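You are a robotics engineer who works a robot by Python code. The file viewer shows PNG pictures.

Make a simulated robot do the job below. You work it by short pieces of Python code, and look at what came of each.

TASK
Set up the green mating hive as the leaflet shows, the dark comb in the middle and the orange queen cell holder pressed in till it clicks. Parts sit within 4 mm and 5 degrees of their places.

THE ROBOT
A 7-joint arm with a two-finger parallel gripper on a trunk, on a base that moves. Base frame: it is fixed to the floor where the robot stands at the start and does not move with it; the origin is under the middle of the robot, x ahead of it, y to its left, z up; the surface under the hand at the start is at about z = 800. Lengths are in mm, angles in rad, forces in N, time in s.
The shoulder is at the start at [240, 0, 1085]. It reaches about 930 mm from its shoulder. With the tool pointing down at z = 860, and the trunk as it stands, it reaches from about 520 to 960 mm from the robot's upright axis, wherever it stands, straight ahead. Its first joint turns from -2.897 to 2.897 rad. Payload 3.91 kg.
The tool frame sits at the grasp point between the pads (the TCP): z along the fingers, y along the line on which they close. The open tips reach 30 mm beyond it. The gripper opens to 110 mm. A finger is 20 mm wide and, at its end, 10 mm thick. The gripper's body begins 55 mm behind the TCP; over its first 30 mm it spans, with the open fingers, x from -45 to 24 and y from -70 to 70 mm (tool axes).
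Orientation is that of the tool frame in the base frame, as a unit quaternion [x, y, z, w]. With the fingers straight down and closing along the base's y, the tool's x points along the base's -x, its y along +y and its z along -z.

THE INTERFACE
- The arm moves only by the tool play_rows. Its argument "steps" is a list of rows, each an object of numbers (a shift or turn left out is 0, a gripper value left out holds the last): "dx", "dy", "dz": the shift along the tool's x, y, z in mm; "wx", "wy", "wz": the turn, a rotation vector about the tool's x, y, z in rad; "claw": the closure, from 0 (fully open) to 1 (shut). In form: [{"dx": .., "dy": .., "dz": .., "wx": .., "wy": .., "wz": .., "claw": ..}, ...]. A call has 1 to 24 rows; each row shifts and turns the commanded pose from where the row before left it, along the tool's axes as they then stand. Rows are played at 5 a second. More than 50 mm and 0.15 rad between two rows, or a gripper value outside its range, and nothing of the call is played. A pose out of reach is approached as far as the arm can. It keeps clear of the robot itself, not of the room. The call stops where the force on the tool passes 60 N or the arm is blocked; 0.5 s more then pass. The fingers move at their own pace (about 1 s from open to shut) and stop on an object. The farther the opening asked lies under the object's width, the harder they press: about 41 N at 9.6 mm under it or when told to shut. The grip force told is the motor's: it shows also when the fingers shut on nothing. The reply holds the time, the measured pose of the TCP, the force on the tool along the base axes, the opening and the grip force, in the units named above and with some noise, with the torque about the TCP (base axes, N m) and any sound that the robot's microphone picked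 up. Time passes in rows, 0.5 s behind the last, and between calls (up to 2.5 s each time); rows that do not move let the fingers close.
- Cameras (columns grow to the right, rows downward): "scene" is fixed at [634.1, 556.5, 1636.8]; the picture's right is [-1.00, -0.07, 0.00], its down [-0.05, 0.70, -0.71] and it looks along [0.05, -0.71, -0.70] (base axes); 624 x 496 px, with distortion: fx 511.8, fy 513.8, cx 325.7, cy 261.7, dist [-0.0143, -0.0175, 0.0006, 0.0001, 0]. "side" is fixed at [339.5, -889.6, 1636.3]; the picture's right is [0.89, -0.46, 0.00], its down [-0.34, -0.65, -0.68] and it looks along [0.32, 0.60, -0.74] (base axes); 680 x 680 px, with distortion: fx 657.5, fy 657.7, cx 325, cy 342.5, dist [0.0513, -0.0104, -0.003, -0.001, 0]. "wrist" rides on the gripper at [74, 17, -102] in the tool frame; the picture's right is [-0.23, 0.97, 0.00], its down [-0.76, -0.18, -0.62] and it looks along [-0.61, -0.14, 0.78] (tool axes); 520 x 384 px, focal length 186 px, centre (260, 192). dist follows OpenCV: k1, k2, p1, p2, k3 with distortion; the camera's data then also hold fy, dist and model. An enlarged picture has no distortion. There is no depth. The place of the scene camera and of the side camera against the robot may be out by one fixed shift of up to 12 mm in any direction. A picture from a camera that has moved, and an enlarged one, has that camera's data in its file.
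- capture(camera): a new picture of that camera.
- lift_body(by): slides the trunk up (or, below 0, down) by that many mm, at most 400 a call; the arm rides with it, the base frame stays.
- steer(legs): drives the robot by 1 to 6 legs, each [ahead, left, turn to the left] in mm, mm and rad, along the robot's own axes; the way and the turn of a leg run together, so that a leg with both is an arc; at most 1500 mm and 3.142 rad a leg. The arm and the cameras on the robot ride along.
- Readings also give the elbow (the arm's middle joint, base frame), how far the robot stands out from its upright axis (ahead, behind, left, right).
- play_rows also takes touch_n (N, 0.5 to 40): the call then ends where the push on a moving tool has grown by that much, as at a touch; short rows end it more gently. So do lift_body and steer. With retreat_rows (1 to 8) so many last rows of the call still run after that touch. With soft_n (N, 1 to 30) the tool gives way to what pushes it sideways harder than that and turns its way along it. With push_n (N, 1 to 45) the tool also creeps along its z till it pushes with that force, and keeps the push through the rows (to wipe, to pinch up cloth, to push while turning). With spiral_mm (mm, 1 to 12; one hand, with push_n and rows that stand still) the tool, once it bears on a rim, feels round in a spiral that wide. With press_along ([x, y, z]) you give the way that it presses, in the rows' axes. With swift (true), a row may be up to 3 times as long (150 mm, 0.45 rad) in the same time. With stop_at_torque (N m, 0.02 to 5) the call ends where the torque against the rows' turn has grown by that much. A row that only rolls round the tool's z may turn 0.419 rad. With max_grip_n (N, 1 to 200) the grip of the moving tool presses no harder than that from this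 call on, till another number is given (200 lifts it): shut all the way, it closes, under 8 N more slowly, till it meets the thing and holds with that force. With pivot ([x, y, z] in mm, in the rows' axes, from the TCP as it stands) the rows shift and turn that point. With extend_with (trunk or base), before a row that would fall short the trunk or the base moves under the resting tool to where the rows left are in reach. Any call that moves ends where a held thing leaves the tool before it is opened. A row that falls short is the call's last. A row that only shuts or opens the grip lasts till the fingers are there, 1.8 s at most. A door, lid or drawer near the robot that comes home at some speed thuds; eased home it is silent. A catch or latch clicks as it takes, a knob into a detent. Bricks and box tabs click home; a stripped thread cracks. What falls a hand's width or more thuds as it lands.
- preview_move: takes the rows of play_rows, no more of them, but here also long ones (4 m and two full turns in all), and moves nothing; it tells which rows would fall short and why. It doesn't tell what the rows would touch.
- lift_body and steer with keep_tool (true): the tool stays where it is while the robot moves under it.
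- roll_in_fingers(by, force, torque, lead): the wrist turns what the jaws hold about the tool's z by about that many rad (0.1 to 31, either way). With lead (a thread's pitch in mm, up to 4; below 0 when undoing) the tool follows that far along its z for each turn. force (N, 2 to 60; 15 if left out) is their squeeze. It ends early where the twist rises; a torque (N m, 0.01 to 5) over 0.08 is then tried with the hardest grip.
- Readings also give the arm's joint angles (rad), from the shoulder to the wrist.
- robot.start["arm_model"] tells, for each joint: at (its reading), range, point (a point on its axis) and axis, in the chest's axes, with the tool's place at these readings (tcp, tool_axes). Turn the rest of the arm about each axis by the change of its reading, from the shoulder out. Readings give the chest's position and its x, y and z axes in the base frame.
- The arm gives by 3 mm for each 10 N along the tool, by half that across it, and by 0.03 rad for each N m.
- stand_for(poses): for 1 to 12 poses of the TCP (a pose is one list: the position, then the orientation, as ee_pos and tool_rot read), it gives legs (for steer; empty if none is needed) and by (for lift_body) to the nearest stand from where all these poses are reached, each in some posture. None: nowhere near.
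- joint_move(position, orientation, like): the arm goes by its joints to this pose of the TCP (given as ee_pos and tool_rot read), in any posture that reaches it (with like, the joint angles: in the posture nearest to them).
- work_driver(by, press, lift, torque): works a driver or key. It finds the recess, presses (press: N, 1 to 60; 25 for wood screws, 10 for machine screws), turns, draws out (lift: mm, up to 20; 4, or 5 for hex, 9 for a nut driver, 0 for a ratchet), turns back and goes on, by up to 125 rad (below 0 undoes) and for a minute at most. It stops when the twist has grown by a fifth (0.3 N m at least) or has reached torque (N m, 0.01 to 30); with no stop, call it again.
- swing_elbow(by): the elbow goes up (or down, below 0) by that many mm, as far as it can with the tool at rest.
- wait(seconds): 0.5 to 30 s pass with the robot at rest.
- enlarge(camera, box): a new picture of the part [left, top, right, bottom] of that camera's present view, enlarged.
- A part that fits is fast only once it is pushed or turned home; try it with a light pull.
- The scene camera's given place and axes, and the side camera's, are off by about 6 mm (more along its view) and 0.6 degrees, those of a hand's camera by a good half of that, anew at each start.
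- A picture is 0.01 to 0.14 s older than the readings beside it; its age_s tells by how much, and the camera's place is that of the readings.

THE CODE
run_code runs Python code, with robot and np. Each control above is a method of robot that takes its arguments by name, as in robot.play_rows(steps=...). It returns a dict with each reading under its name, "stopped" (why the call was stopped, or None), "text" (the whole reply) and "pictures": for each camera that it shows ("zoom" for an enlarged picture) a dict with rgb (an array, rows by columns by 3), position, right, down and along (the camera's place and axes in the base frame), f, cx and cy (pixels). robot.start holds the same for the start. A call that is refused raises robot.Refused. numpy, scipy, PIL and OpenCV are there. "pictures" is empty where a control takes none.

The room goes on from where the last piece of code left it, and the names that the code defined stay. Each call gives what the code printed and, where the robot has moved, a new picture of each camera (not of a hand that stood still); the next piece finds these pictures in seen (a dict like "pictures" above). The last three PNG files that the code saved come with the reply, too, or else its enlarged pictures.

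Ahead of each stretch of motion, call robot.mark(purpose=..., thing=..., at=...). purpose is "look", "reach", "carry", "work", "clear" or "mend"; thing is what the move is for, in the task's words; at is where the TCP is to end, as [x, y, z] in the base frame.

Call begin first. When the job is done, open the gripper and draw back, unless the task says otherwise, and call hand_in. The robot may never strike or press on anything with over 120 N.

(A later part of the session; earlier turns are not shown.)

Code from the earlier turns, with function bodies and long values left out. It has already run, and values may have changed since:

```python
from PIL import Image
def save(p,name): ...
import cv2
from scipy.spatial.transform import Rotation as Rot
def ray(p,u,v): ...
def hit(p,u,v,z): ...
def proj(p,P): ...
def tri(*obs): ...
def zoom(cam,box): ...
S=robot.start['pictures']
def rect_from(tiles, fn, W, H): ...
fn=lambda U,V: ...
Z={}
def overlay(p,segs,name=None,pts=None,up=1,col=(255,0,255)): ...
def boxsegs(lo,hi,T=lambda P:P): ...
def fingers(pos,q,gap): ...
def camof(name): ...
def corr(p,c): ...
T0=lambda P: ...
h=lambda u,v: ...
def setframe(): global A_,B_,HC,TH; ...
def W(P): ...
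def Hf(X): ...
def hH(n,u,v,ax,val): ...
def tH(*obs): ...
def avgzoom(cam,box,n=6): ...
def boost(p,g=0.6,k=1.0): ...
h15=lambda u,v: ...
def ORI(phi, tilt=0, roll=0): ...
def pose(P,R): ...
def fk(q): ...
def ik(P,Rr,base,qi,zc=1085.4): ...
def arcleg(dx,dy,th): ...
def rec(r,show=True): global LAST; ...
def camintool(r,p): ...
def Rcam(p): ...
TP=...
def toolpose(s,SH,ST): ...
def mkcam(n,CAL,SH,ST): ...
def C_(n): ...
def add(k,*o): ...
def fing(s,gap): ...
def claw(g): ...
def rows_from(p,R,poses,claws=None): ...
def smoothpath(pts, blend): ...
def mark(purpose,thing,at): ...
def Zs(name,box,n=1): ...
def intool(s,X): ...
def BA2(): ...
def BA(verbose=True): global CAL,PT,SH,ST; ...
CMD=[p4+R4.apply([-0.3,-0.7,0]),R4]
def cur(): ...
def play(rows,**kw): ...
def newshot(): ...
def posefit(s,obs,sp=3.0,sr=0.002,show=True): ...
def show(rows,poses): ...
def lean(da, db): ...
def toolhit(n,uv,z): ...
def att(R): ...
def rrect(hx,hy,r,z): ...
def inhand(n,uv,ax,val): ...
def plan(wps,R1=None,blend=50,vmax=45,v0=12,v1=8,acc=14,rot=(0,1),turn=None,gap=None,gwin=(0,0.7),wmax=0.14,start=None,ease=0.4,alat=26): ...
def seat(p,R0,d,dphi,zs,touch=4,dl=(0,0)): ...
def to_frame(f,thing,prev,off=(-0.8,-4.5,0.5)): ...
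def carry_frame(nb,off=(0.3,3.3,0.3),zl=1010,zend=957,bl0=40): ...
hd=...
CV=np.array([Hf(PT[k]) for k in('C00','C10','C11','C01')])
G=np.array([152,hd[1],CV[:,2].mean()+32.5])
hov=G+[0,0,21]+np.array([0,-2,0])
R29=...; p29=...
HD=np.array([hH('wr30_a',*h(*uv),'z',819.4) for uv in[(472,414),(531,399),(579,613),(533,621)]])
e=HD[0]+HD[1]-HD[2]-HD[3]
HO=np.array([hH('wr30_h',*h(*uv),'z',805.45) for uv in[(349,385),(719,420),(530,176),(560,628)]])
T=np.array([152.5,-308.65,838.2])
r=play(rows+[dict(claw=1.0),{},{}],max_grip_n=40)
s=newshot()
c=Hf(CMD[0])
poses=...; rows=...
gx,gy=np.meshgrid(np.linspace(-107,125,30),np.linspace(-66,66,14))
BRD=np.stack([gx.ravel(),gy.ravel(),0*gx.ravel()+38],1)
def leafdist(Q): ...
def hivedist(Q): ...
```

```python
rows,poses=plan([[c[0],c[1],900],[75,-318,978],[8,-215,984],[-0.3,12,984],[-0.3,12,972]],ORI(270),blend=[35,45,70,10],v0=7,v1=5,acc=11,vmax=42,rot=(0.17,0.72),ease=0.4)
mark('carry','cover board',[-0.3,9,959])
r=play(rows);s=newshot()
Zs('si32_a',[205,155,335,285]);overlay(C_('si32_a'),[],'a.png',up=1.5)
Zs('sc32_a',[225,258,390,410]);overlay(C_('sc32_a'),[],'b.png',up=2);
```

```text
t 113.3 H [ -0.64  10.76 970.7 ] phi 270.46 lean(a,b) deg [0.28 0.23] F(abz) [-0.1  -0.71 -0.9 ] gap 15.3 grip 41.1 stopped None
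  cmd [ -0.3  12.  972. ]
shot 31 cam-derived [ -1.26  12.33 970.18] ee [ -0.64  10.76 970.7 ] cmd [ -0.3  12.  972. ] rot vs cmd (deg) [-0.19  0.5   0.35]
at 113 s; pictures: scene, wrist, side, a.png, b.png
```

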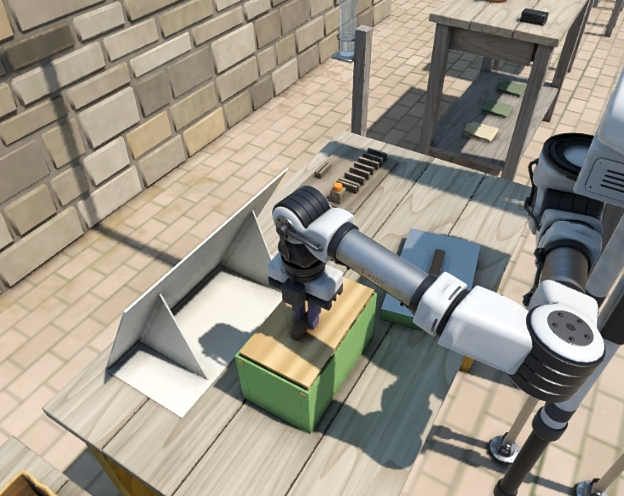

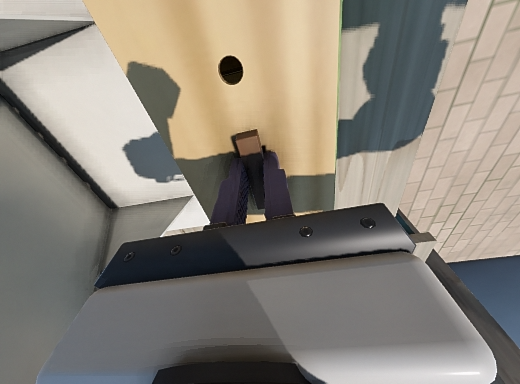

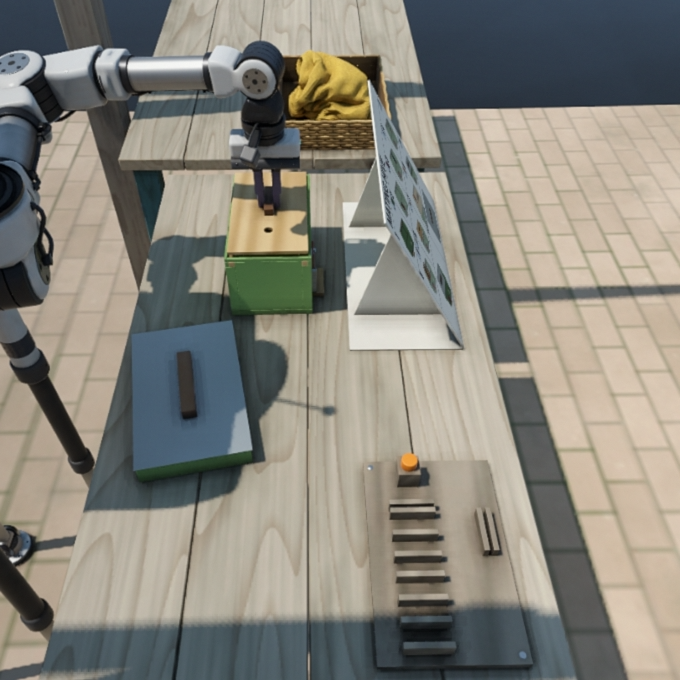

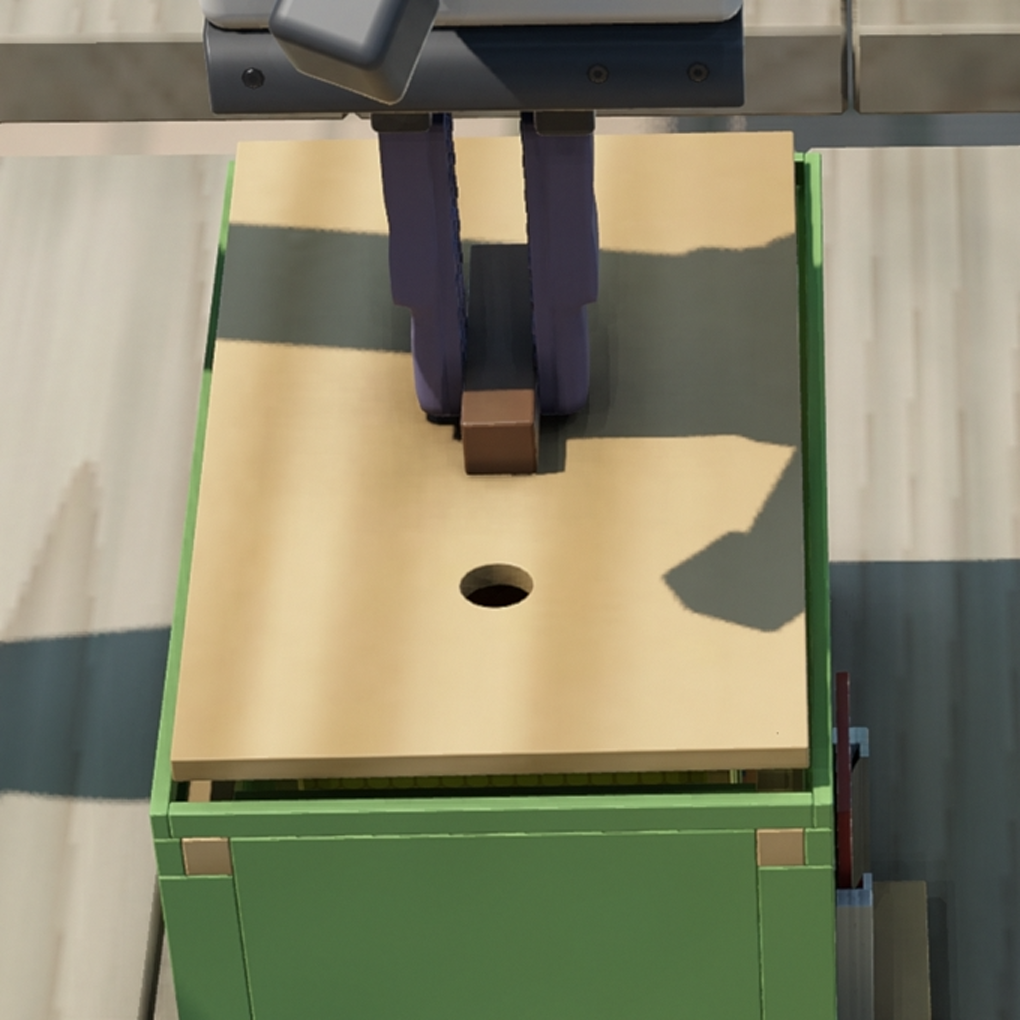

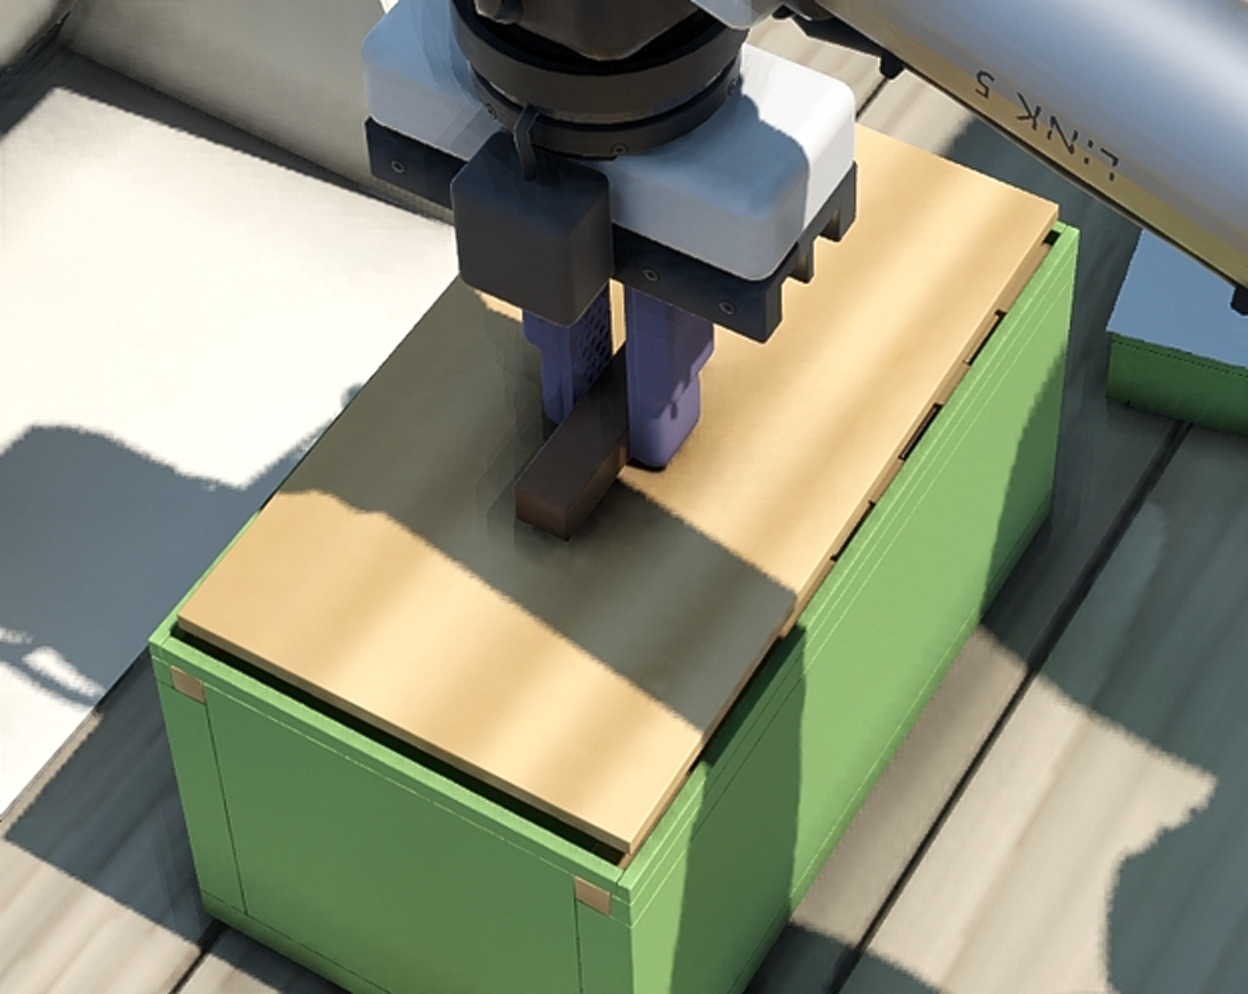

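```python
def mosaic(names,fn,k=1.0,size=500,segs=[]):
    ims=[]
    for n in names:
        im=overlay(boost(C_(n),k),segs);hh,ww=im.shape[:2];m=min(hh,ww)
        im=im[(hh-m)//2:(hh-m)//2+m,(ww-m)//2:(ww-m)//2+m];ims.append(cv2.resize(im,(size,size),interpolation=cv2.INTER_AREA))
    while len(ims)<4: ims.append(np.zeros_like(ims[0]))
    Image.fromarray(np.vstack([np.hstack(ims[:2]),np.hstack(ims[2:4])])).save(fn)
def mpx(names,u,v,size=500):
    i=int(u//size)+2*int(v//size);n=names[i];hh,ww=Z[n]['rgb'].shape[:2];m=min(hh,ww);s=m/size
    return n,(u%size+0.5)*s-0.5+(ww-m)//2,(v%size+0.5)*s-0.5+(hh-m)//2
def zoomat(name,X,half=12,n=3):
    cam=camof(name);p=corr(S[cam],CAL[cam]);u,v=proj(p,W(X))[0];asp=S[cam]['rgb'].shape[1]/S[cam]['rgb'].shape[0]
    return Zs(name,[int(u-half*asp),int(v-half),int(u+half*asp),int(v+half)],n)
cs=[(-66,116),(66,116),(-66,-116),(66,-116)]
SI=[zoomat(f'si32_c{i}',[a,b,932],11) for i,(a,b) in enumerate(cs)];mosaic(SI,'a.png')
SC=[zoomat(f'sc32_c{i}',[a,b,932],11) for i,(a,b) in enumerate(cs)];mosaic(SC,'b.png')
```

```text
at 113 s; pictures: a.png, b.png
```

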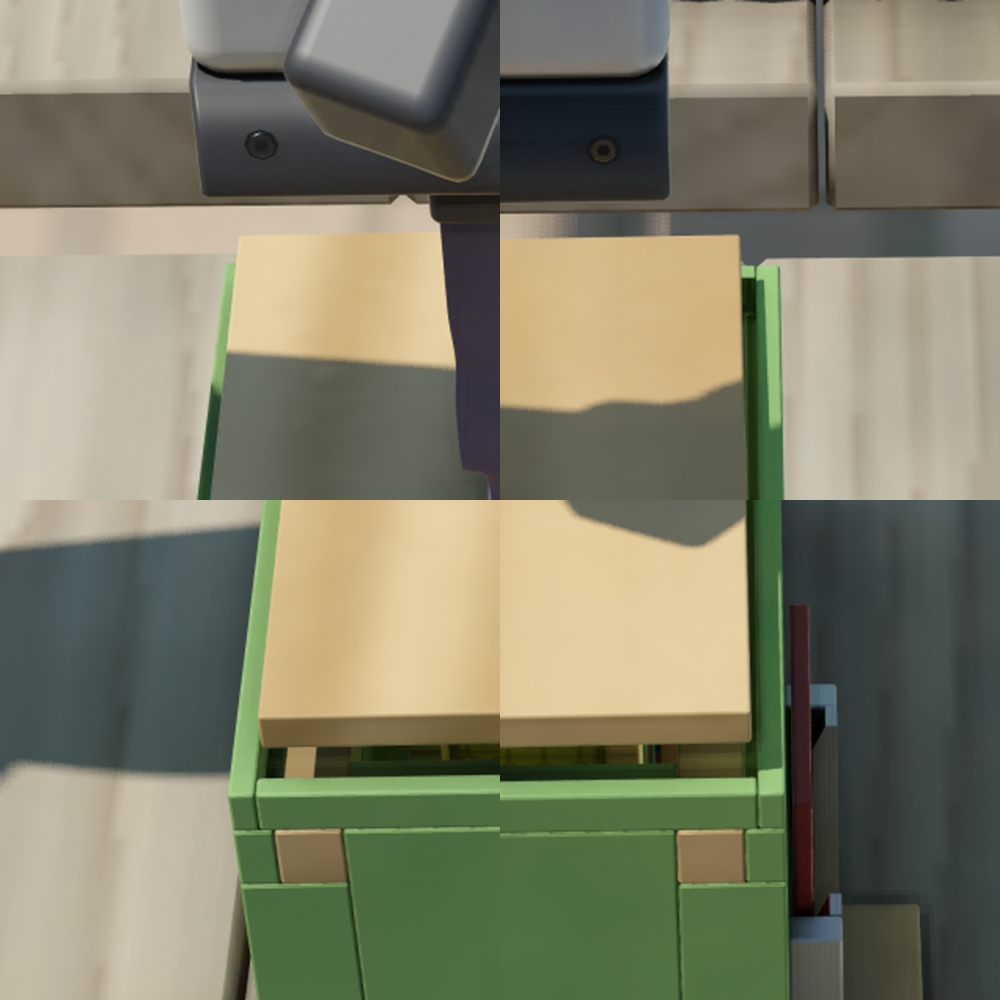

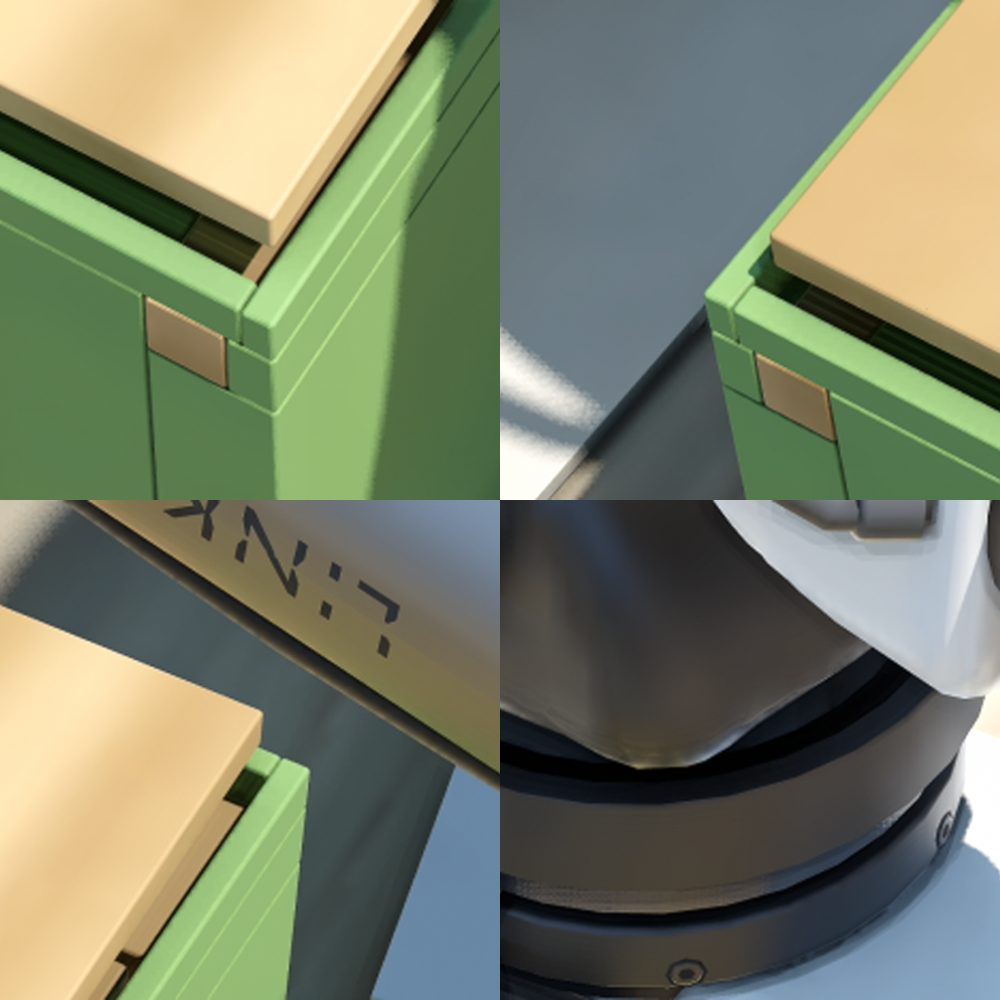

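```python
for nm,a,b in [('c01',(239,236),(271,222)),('H01',(228,263),(273,330)),('c11',(739,235),(770,236)),('H11',(779,266),(704,292)),('c00',(259,717),(262,712)),('H00',(228,796),(310,769)),('r00',(258,779),(269,777))]:
    print(nm,tH(mpx(SI,*a),mpx(SC,*b)))
f=lambda a,z:hH(*mpx(SI,*a),'z',z)
print('c10',f((750,712),938),'H10',f((785,795),928.2),'r10',f((757,778),928.2),'r11',f((756,278),928.2))
print('r01',hH(*mpx(SC,258,286),'z',928.2),'r11',hH(*mpx(SC,752,281),'z',928.2))
```

```text
c01 (array([-67.2 , 114.06, 937.07]), array([0.06, 0.06]))
H01 (array([-70.58, 120.09, 927.96]), array([0.21, 0.21]))
c11 (array([ 63.74, 114.91, 937.22]), array([0.1, 0.1]))
H11 (array([ 70.29, 119.76, 928.1 ]), array([0.17, 0.17]))
c00 (array([ -65.47, -116.23,  939.37]), array([0.04, 0.04]))
H00 (array([ -70.83, -120.26,  928.21]), array([0.04, 0.04]))
r00 (array([ -66.93, -116.59,  928.18]), array([0.17, 0.17]))
c10 [  65.35 -113.76  938.  ] H10 [  70.15 -120.63  928.2 ] r10 [  66.15 -116.73  928.2 ] r11 [ 66.29 116.02 928.2 ]
r01 [-66.87 116.58 928.2 ] r11 [ 66.77 116.03 928.2 ]
at 113 s; pictures: none, as the robot has not moved
```

```python
p,R=TP[31][0],CMD[1]
r=seat(CMD[0],CMD[1],(0.6,0.15),-0.42,(0.8,2.5,4.5,6.5,9,11,13,15),touch=5,dl=(0,-0.55));s=newshot()
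SI=[zoomat(f'si33_c{i}',[a,b,932],11) for i,(a,b) in enumerate(cs)];mosaic(SI,'a.png')
SC=[zoomat(f'sc33_c{i}',[a,b,932],11) for i,(a,b) in enumerate(cs)];mosaic(SC,'b.png')
```

```text
t 115.5 H [ -1.53  12.11 960.2 ] phi 269.79 lean(a,b) deg [ 0.13 -0.22] F(abz) [0.32 0.94 0.2 ] gap 15.3 grip 40.9 stopped stopped in row 8: the force on the tool changed by as much as was asked; the commanded pose now lies on the row's line, as far along as the tool got
clock: 115.5
ee_pos: [702.3, 9.8, 960.2]
tool_rot: [-0.528, 0.849, 0.002, 0.001]
ft_force: [0.7, 0.7, 0.2]
torque: [-0.14, 0.13, 0.02]
finger_gap: 15.3
finger_force: 40.9
joint angles: [-1.798, 1.676, 1.438, 1.948, 1.428, 1.658, 1.396]
elbow: [392.6, 190.3, 1129.0]
joints allow a turn about the tool's z of: [1.571, -3.84]
trunk travel left (down, up): [-602.0, 80.0]
robot x, y, heading: [62.1, -36.5, -0.468]
stands out: [609.0, 340.0, 421.0, 340.0]
chest position: [184.9, -103.3, 1087.2]
chest axes: [[0.8925, -0.451, 0.0001], [0.451, 0.8925, 0.0], [-0.0001, 0.0, 1.0]]
stopped in row 8: the force on the tool changed by as much as was asked; the commanded pose now lies on the row's line, as far along as the tool got
  cmd [ -1.53  12.11 960.2 ]
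shot 32 cam-derived [ -1.88  10.87 959.51] ee [ -1.53  12.11 960.2 ] cmd [  0.3   12.15 960.2 ] rot vs cmd (deg) [-0.23  0.32  0.33]
at 116 s; pictures: scene, wrist, side, a.png, b.png
```

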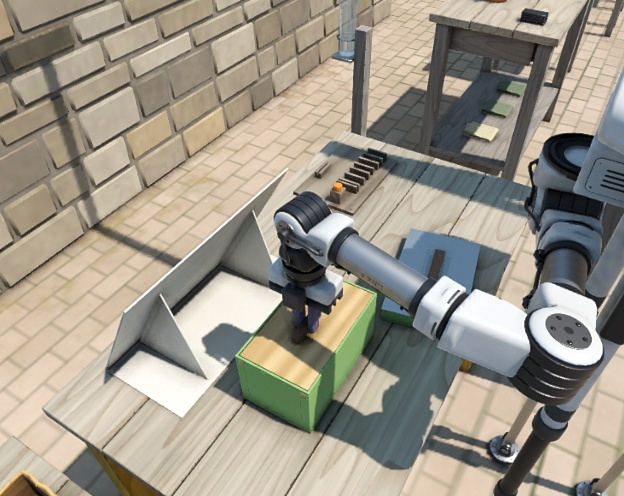

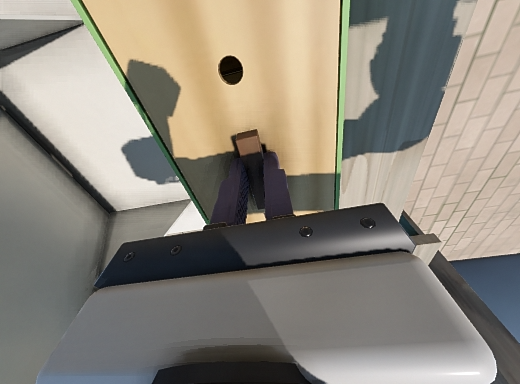

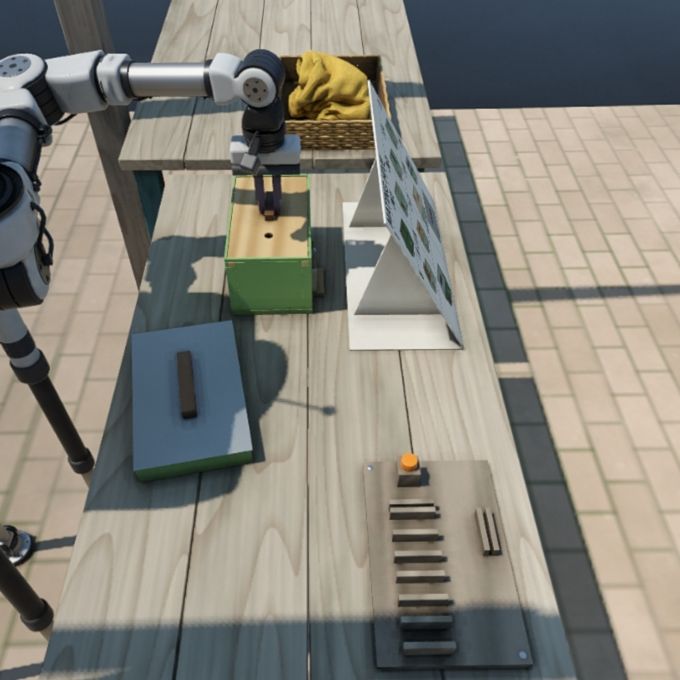

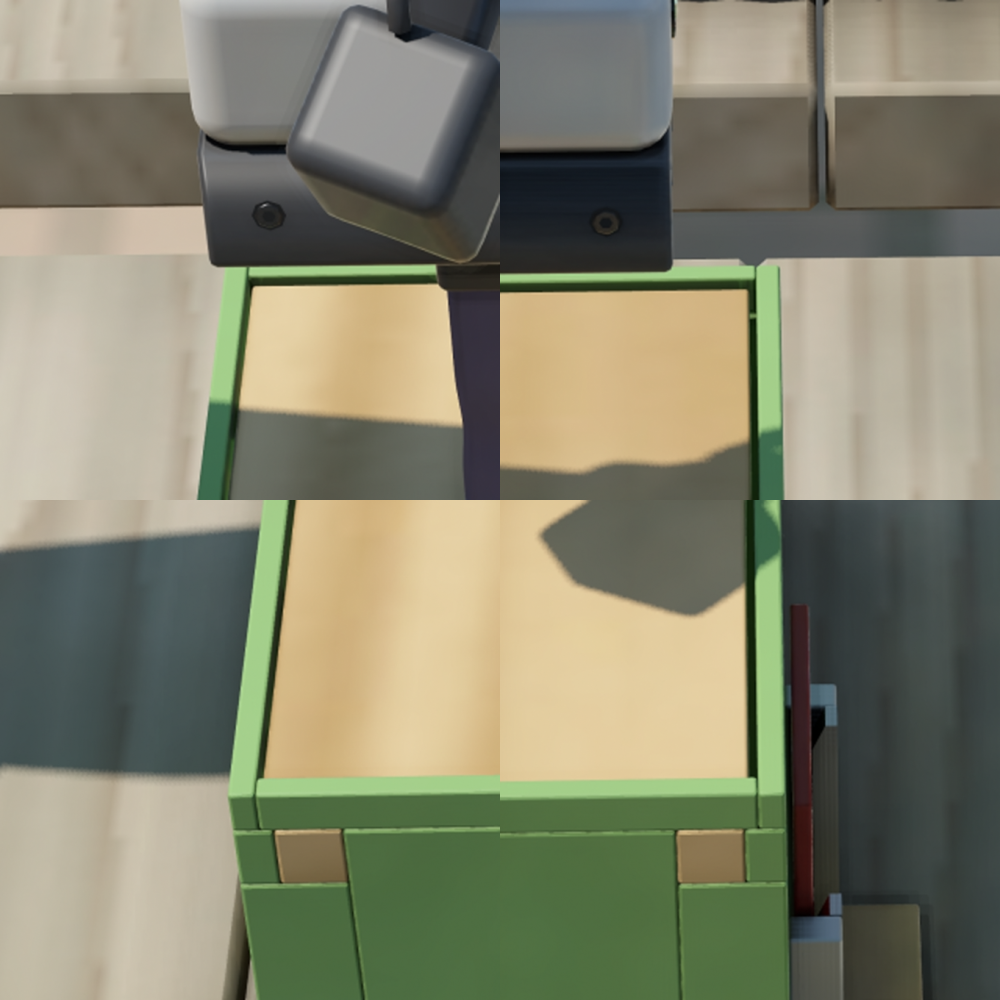

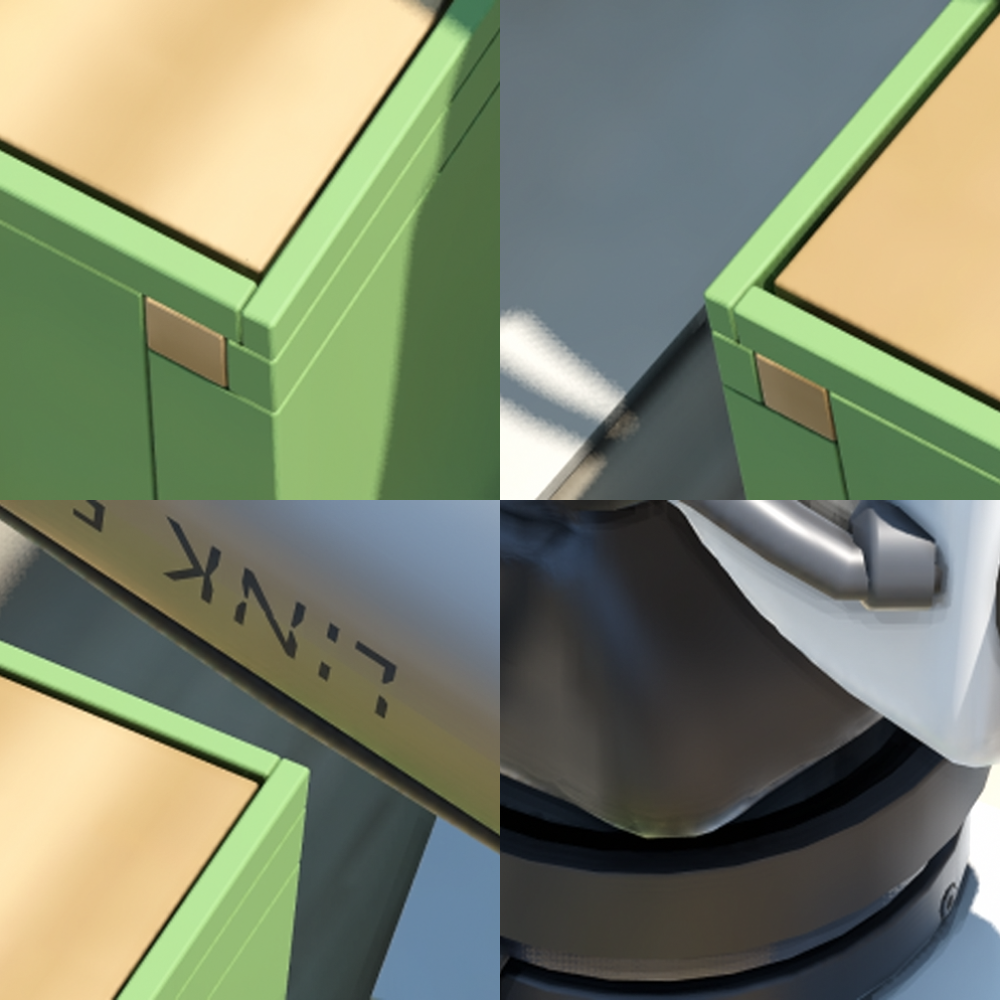

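```python
CMD[0]=W([-0.6,9.0,959.5]);c=Hf(CMD[0])
mark('clear','cover board',[c[0],c[1],990])
r=play([dict(claw=claw(34))])
og=Hf(PT['org']);print(og)
hov=og+[0.8,-3.5,38]
rows,poses=plan([[c[0],c[1],998],[18,-262,992],[hov[0],hov[1],950],hov],ORI(270),blend=[22,90,40],v0=10,v1=6,acc=13,vmax=48)
show(rows,poses)
mark('reach','orange queen cell holder',og+[0,0,18])
r=play(rows);s=newshot()
Zs('wr34_a',[170,70,340,196]);overlay(C_('wr34_a'),fing(s,r['finger_gap']),'a.png',pts=np.array(list(PT.values())),up=2)
Zs('si34_a',[365,410,465,510]);overlay(C_('si34_a'),fing(s,r['finger_gap']),'b.png',up=1.5)
Zs('si34_h',[215,170,328,283]);Zs('sc34_h',[245,262,385,374]);overlay(C_('sc34_h'),[],'c.png',up=2);
```

```text
t 116.3 H [ -1.62  12.07 960.2 ] phi 269.79 lean(a,b) deg [ 0.13 -0.22] F(abz) [0.23 0.89 0.1 ] gap 34.1 grip 0.1 stopped None
  cmd [ -0.6   9.  959.5]
[ 198.26 -461.28  856.39]
17 rows; max turn 0.001 every row is in reach
[[-1, 9, 976, 270], [0, 0, 995, 270], [2, -27, 997, 270], [5, -68, 996, 270], [8, -115, 995, 270], [11, -163, 994, 270], [17, -210, 993, 270], [31, -255, 989, 270], [53, -297, 984, 270], [82, -334, 977, 270], [114, -369, 970, 270], [145, -404, 963, 270], [171, -434, 956, 270], [191, -456, 944, 270], [198, -464, 922, 270], [199, -465, 904, 270], [199, -465, 894, 270]]
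t 120.1 H [ 199.68 -461.76  896.2 ] phi 270.05 lean(a,b) deg [0.34 0.33] F(abz) [ 0.8  -0.95 -0.3 ] gap 34.1 grip 0.1 stopped None
  cmd [ 199.06 -464.78  894.39]
shot 33 cam-derived [ 199.41 -461.86  895.87] ee [ 199.68 -461.76  896.2 ] cmd [ 199.06 -464.78  894.39] rot vs cmd (deg) [-0.11  0.37  0.1 ]
at 120 s; pictures: scene, wrist, side, a.png, b.png, c.png
```

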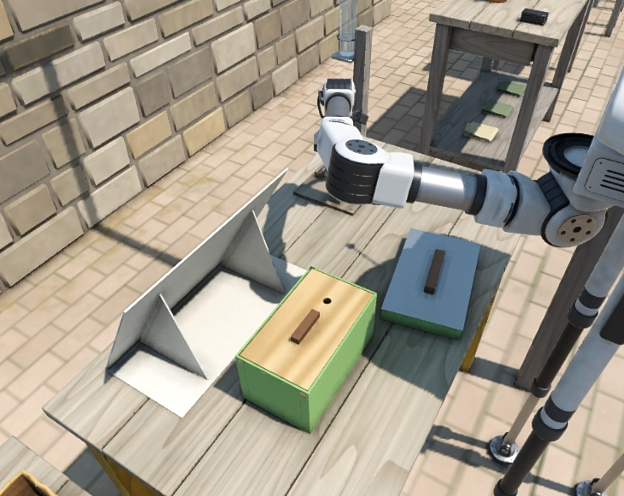

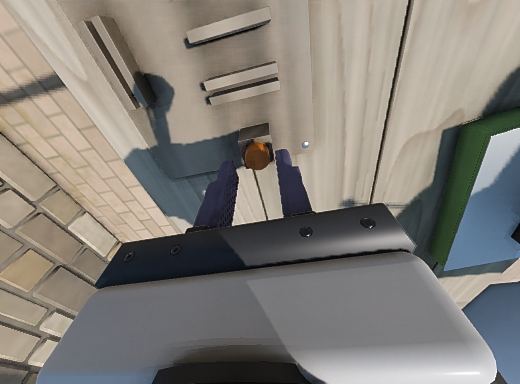

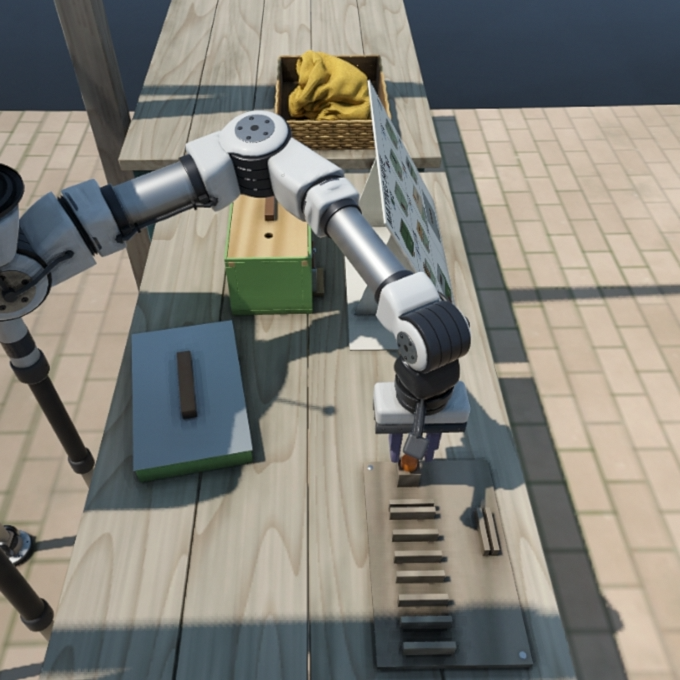

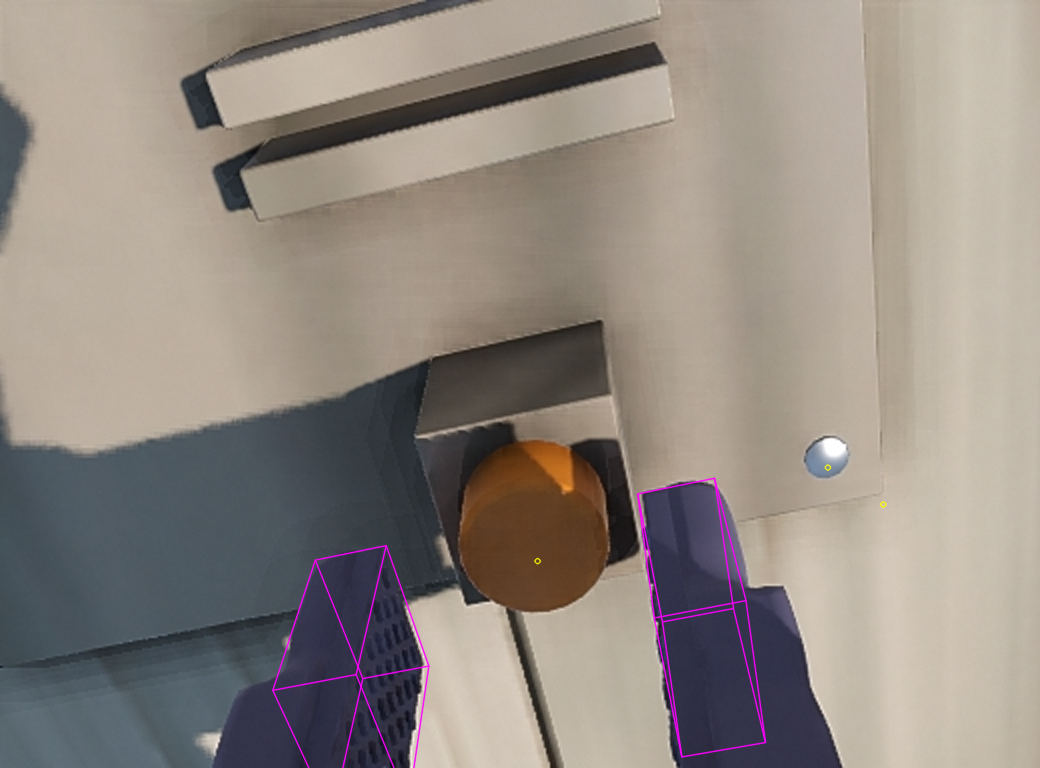

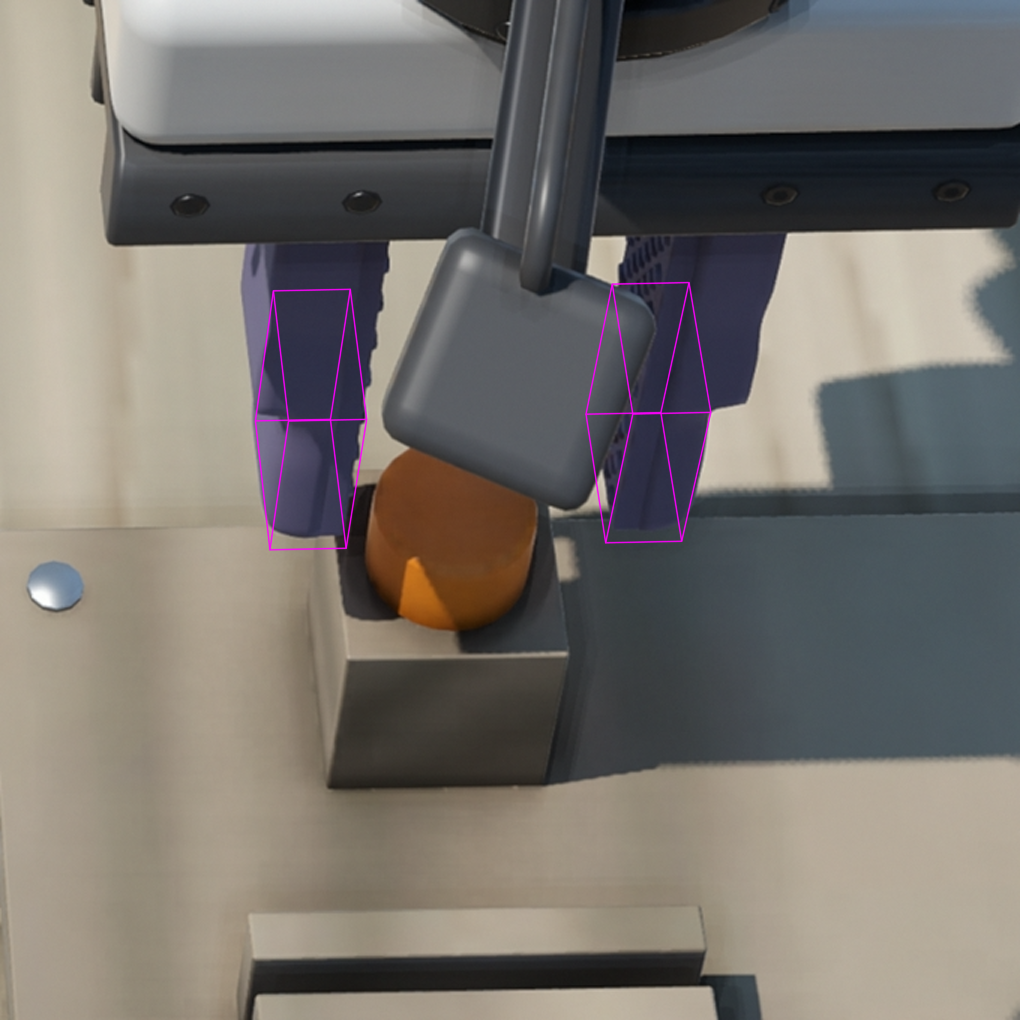

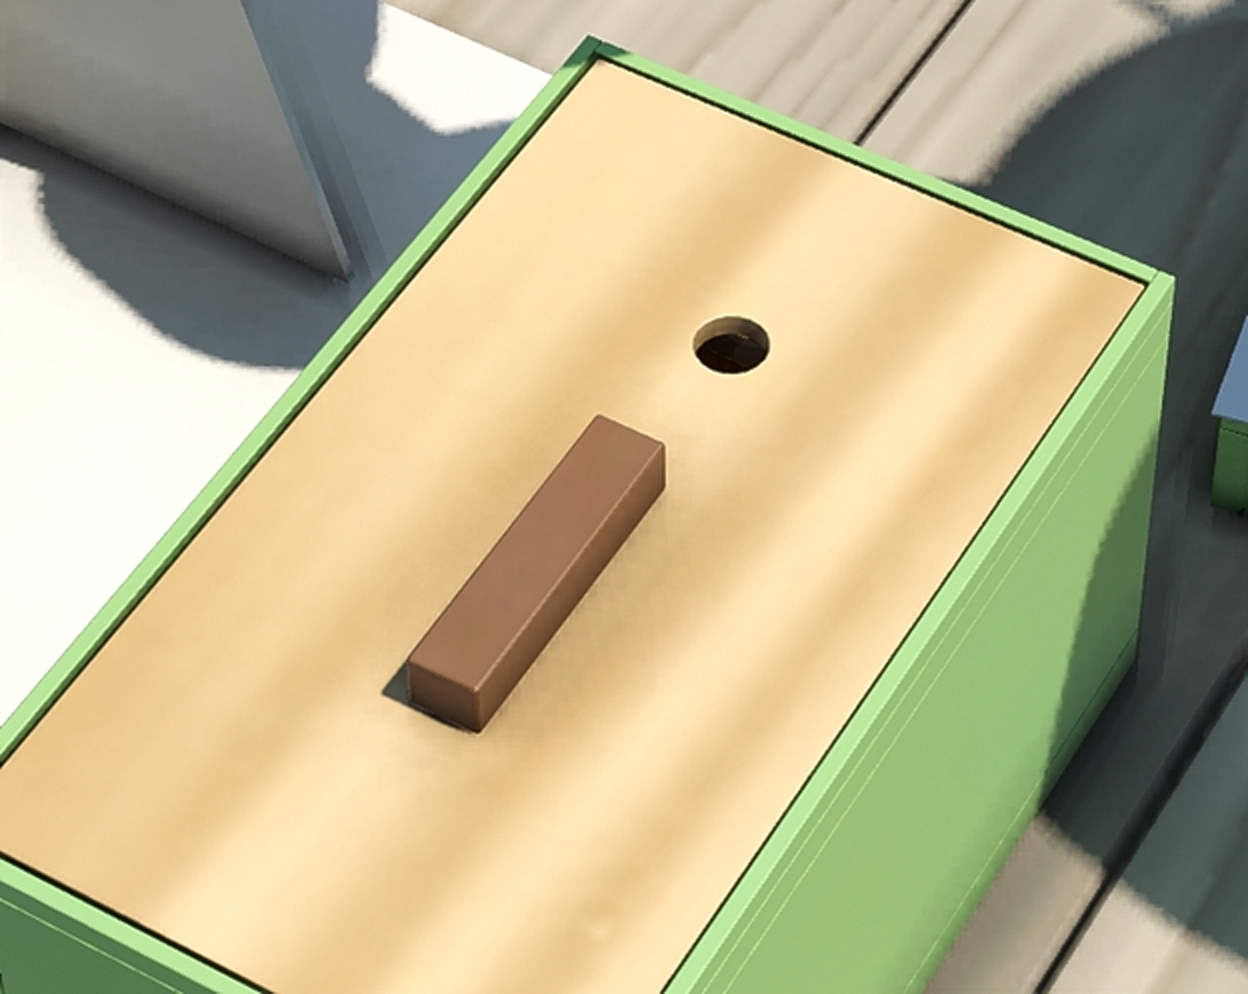

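```python
zk=PT['K00'][2]
b1=W(hH('si34_a',*h15(547,784),'z',zk));b2=W(hH('si34_a',*h15(329,787),'z',zk));print(Hf(b1),Hf(b2))
p33,R33=posefit(33,[('wr34_a','org',h(534,545)),('wr34_a','screw',h(827,457)),('wr34_a','K00',h(883,492)),('wr34_a',b1,h(430,358)),('wr34_a',b2,h(602,320))]);print(att(R33))
print('block top',hH('si34_a',*h15(567,653),'b',Hf(b1)[1]),hH('si34_a',*h15(349,657),'b',Hf(b2)[1]),tH(('wr34_a',*h(415,437)),('si34_a',*h15(567,653))),tH(('sc_rack',300,365),('si34_a',*h15(333,473))))
print('cap rim',[hH('wr34_a',*h(*uv),'z',855.6) for uv in[(460,548),(608,538),(540,611)]])
print('cap bottom',hH('wr34_a',*h(530,440),'z',840.5))
print('hole on hive',hH('sc34_h',*h(731.5,345),'z',926.7))
print(intool(33,PT['org']))
```

```text
[ 214.26 -475.61  809.04] [ 184.38 -475.31  809.04]
fit tool [ 199.65 -461.11  896.85] drot [-0.06 -0.05  0.04] res [ 1.4  0.3  0.2 -0.8 -0.1  0.4 -0.7 -0.2 -0.8  0.3]
phi 270.14 lean a 0.21 b 0.30
block top [ 213.38 -475.61  842.76] [ 184.33 -475.31  842.48] (array([ 213.47, -475.52,  842.64]), array([0.06, 0.06])) (array([ 184.49, -445.17,  839.64]), array([1.06, 1.06]))
cap rim [array([ 209.31, -462.91,  855.6 ]), array([ 188.06, -459.8 ,  855.6 ]), array([ 200.36, -449.99,  855.6 ])]
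cap bottom [ 197.29 -470.45  840.5 ]
hole on hive [ -0.3  -59.82 926.7 ]
[-0.04  1.25 40.46]
at 120 s; pictures: none, as the robot has not moved
```

```python
CMD[0]=p33.copy();CMD[1]=R33
T=np.array([198.6,-460.9,875.0])
rows,poses=plan([T],ORI(270)*Rot.identity(),v0=6,v1=4,acc=6)
r=play(rows+[dict(claw=1.0),{},{}],max_grip_n=200);s=newshot()
Zs('wr35_a',[200,110,310,191]);overlay(boost(C_('wr35_a'),0.8),fing(s,r['finger_gap']),'a.png',up=2)
Zs('si35_a',[365,410,465,510]);overlay(C_('si35_a'),[],'b.png',up=1.5);
```

```text
t 122.1 H [ 198.82 -462.29  874.4 ] phi 270.05 lean(a,b) deg [-0.1   0.06] F(abz) [0.   0.45 0.4 ] gap 19.8 grip 41.0 stopped None
  cmd [ 198.6 -460.9  875. ]
shot 34 cam-derived [ 196.04 -460.99  873.71] ee [ 198.82 -462.29  874.4 ] cmd [ 198.6 -460.9  875. ] rot vs cmd (deg) [-0.05 -0.08  0.06]
at 122 s; pictures: scene, wrist, side, a.png, b.png
```

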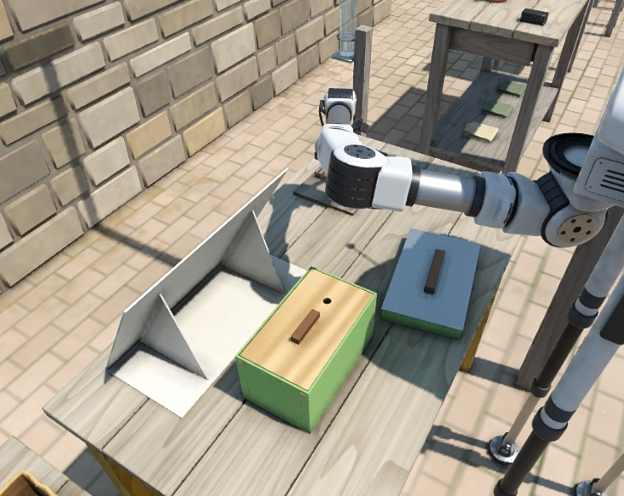

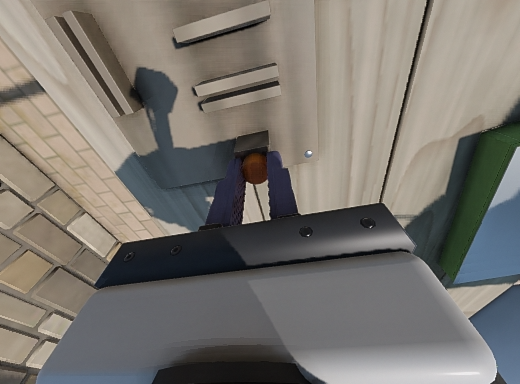

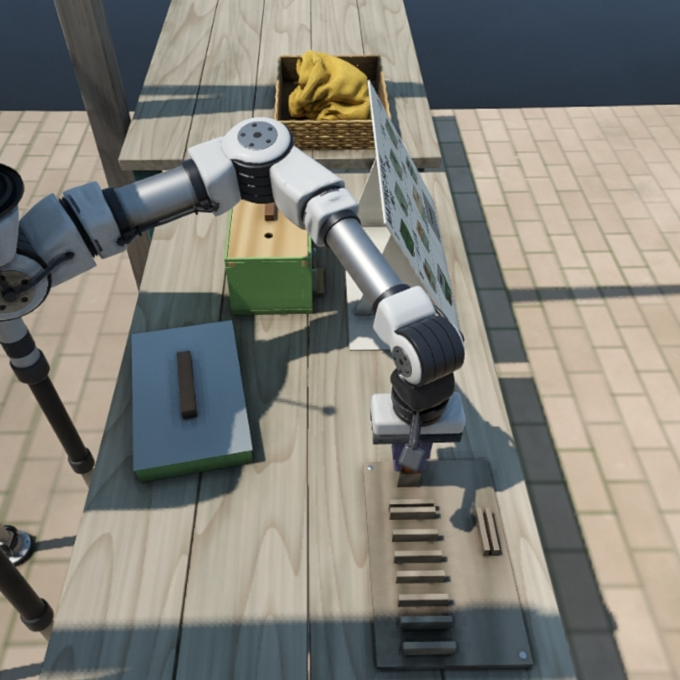

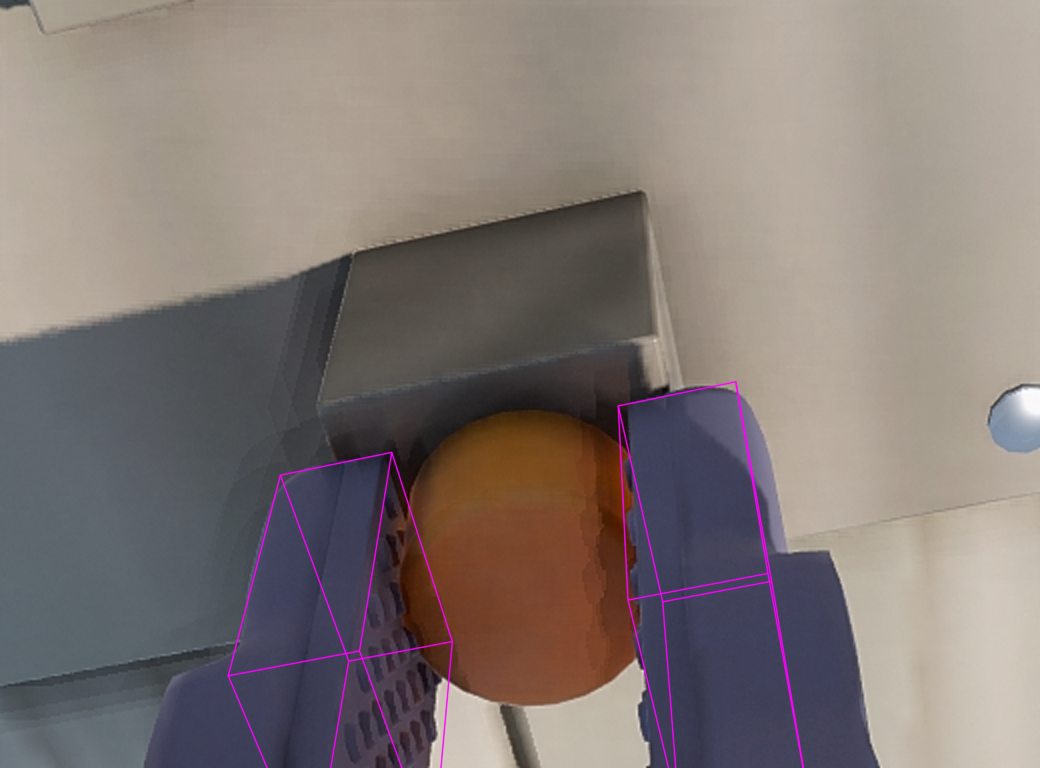

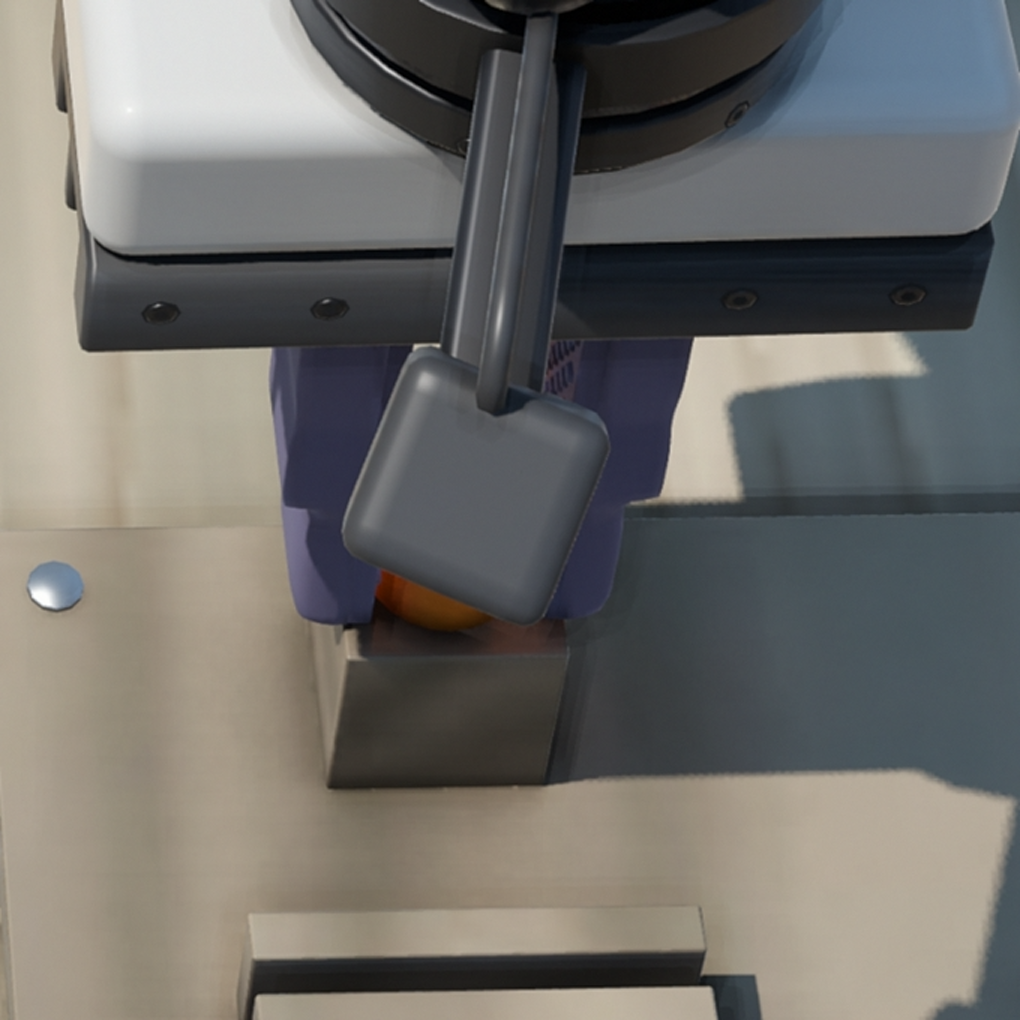

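```python
c=Hf(CMD[0])
rows,poses=plan([[c[0],c[1],975],[22,-265,1014],[-0.6,-57.5,1014],[-0.6,-57.5,999]],ORI(270),blend=[42,80,13],v0=6,v1=5,acc=10,vmax=45)
show(rows,poses)
mark('carry','orange queen cell holder',[-0.3,-59.8,959])
r=play(rows);s=newshot()
Zs('wr36_a',[200,95,310,176]);overlay(boost(C_('wr36_a'),0.8),[],'a.png',up=2)
Zs('si36_a',[235,185,305,255],3);overlay(C_('si36_a'),[],'b.png',up=1.5)
Zs('sc36_a',[285,250,370,318],3);overlay(C_('sc36_a'),[],'c.png',up=2);
```

```text
18 rows; max turn 0.000 every row is in reach
[[199, -461, 886, 270], [199, -461, 906, 270], [199, -461, 936, 270], [191, -453, 967, 270], [171, -431, 981, 270], [143, -400, 987, 270], [114, -367, 994, 270], [85, -335, 1000, 270], [57, -301, 1006, 270], [35, -263, 1011, 270], [20, -222, 1013, 270], [13, -180, 1014, 270], [9, -144, 1014, 270], [5, -113, 1014, 270], [3, -88, 1014, 270], [1, -69, 1014, 270], [-1, -58, 1007, 270], [-1, -58, 999, 270]]
t 126.1 H [ -0.52 -58.29 998.1 ] phi 270.05 lean(a,b) deg [-0.1   0.06] F(abz) [0.09 0.27 0.1 ] gap 19.8 grip 41.2 stopped None
  cmd [ -0.6 -57.5 999. ]
shot 35 cam-derived [ -2.34 -58.53 999.6 ] ee [ -0.52 -58.29 998.1 ] cmd [ -0.6 -57.5 999. ] rot vs cmd (deg) [-0.08 -0.1   0.1 ]
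at 126 s; pictures: scene, wrist, side, a.png, b.png, c.png
```

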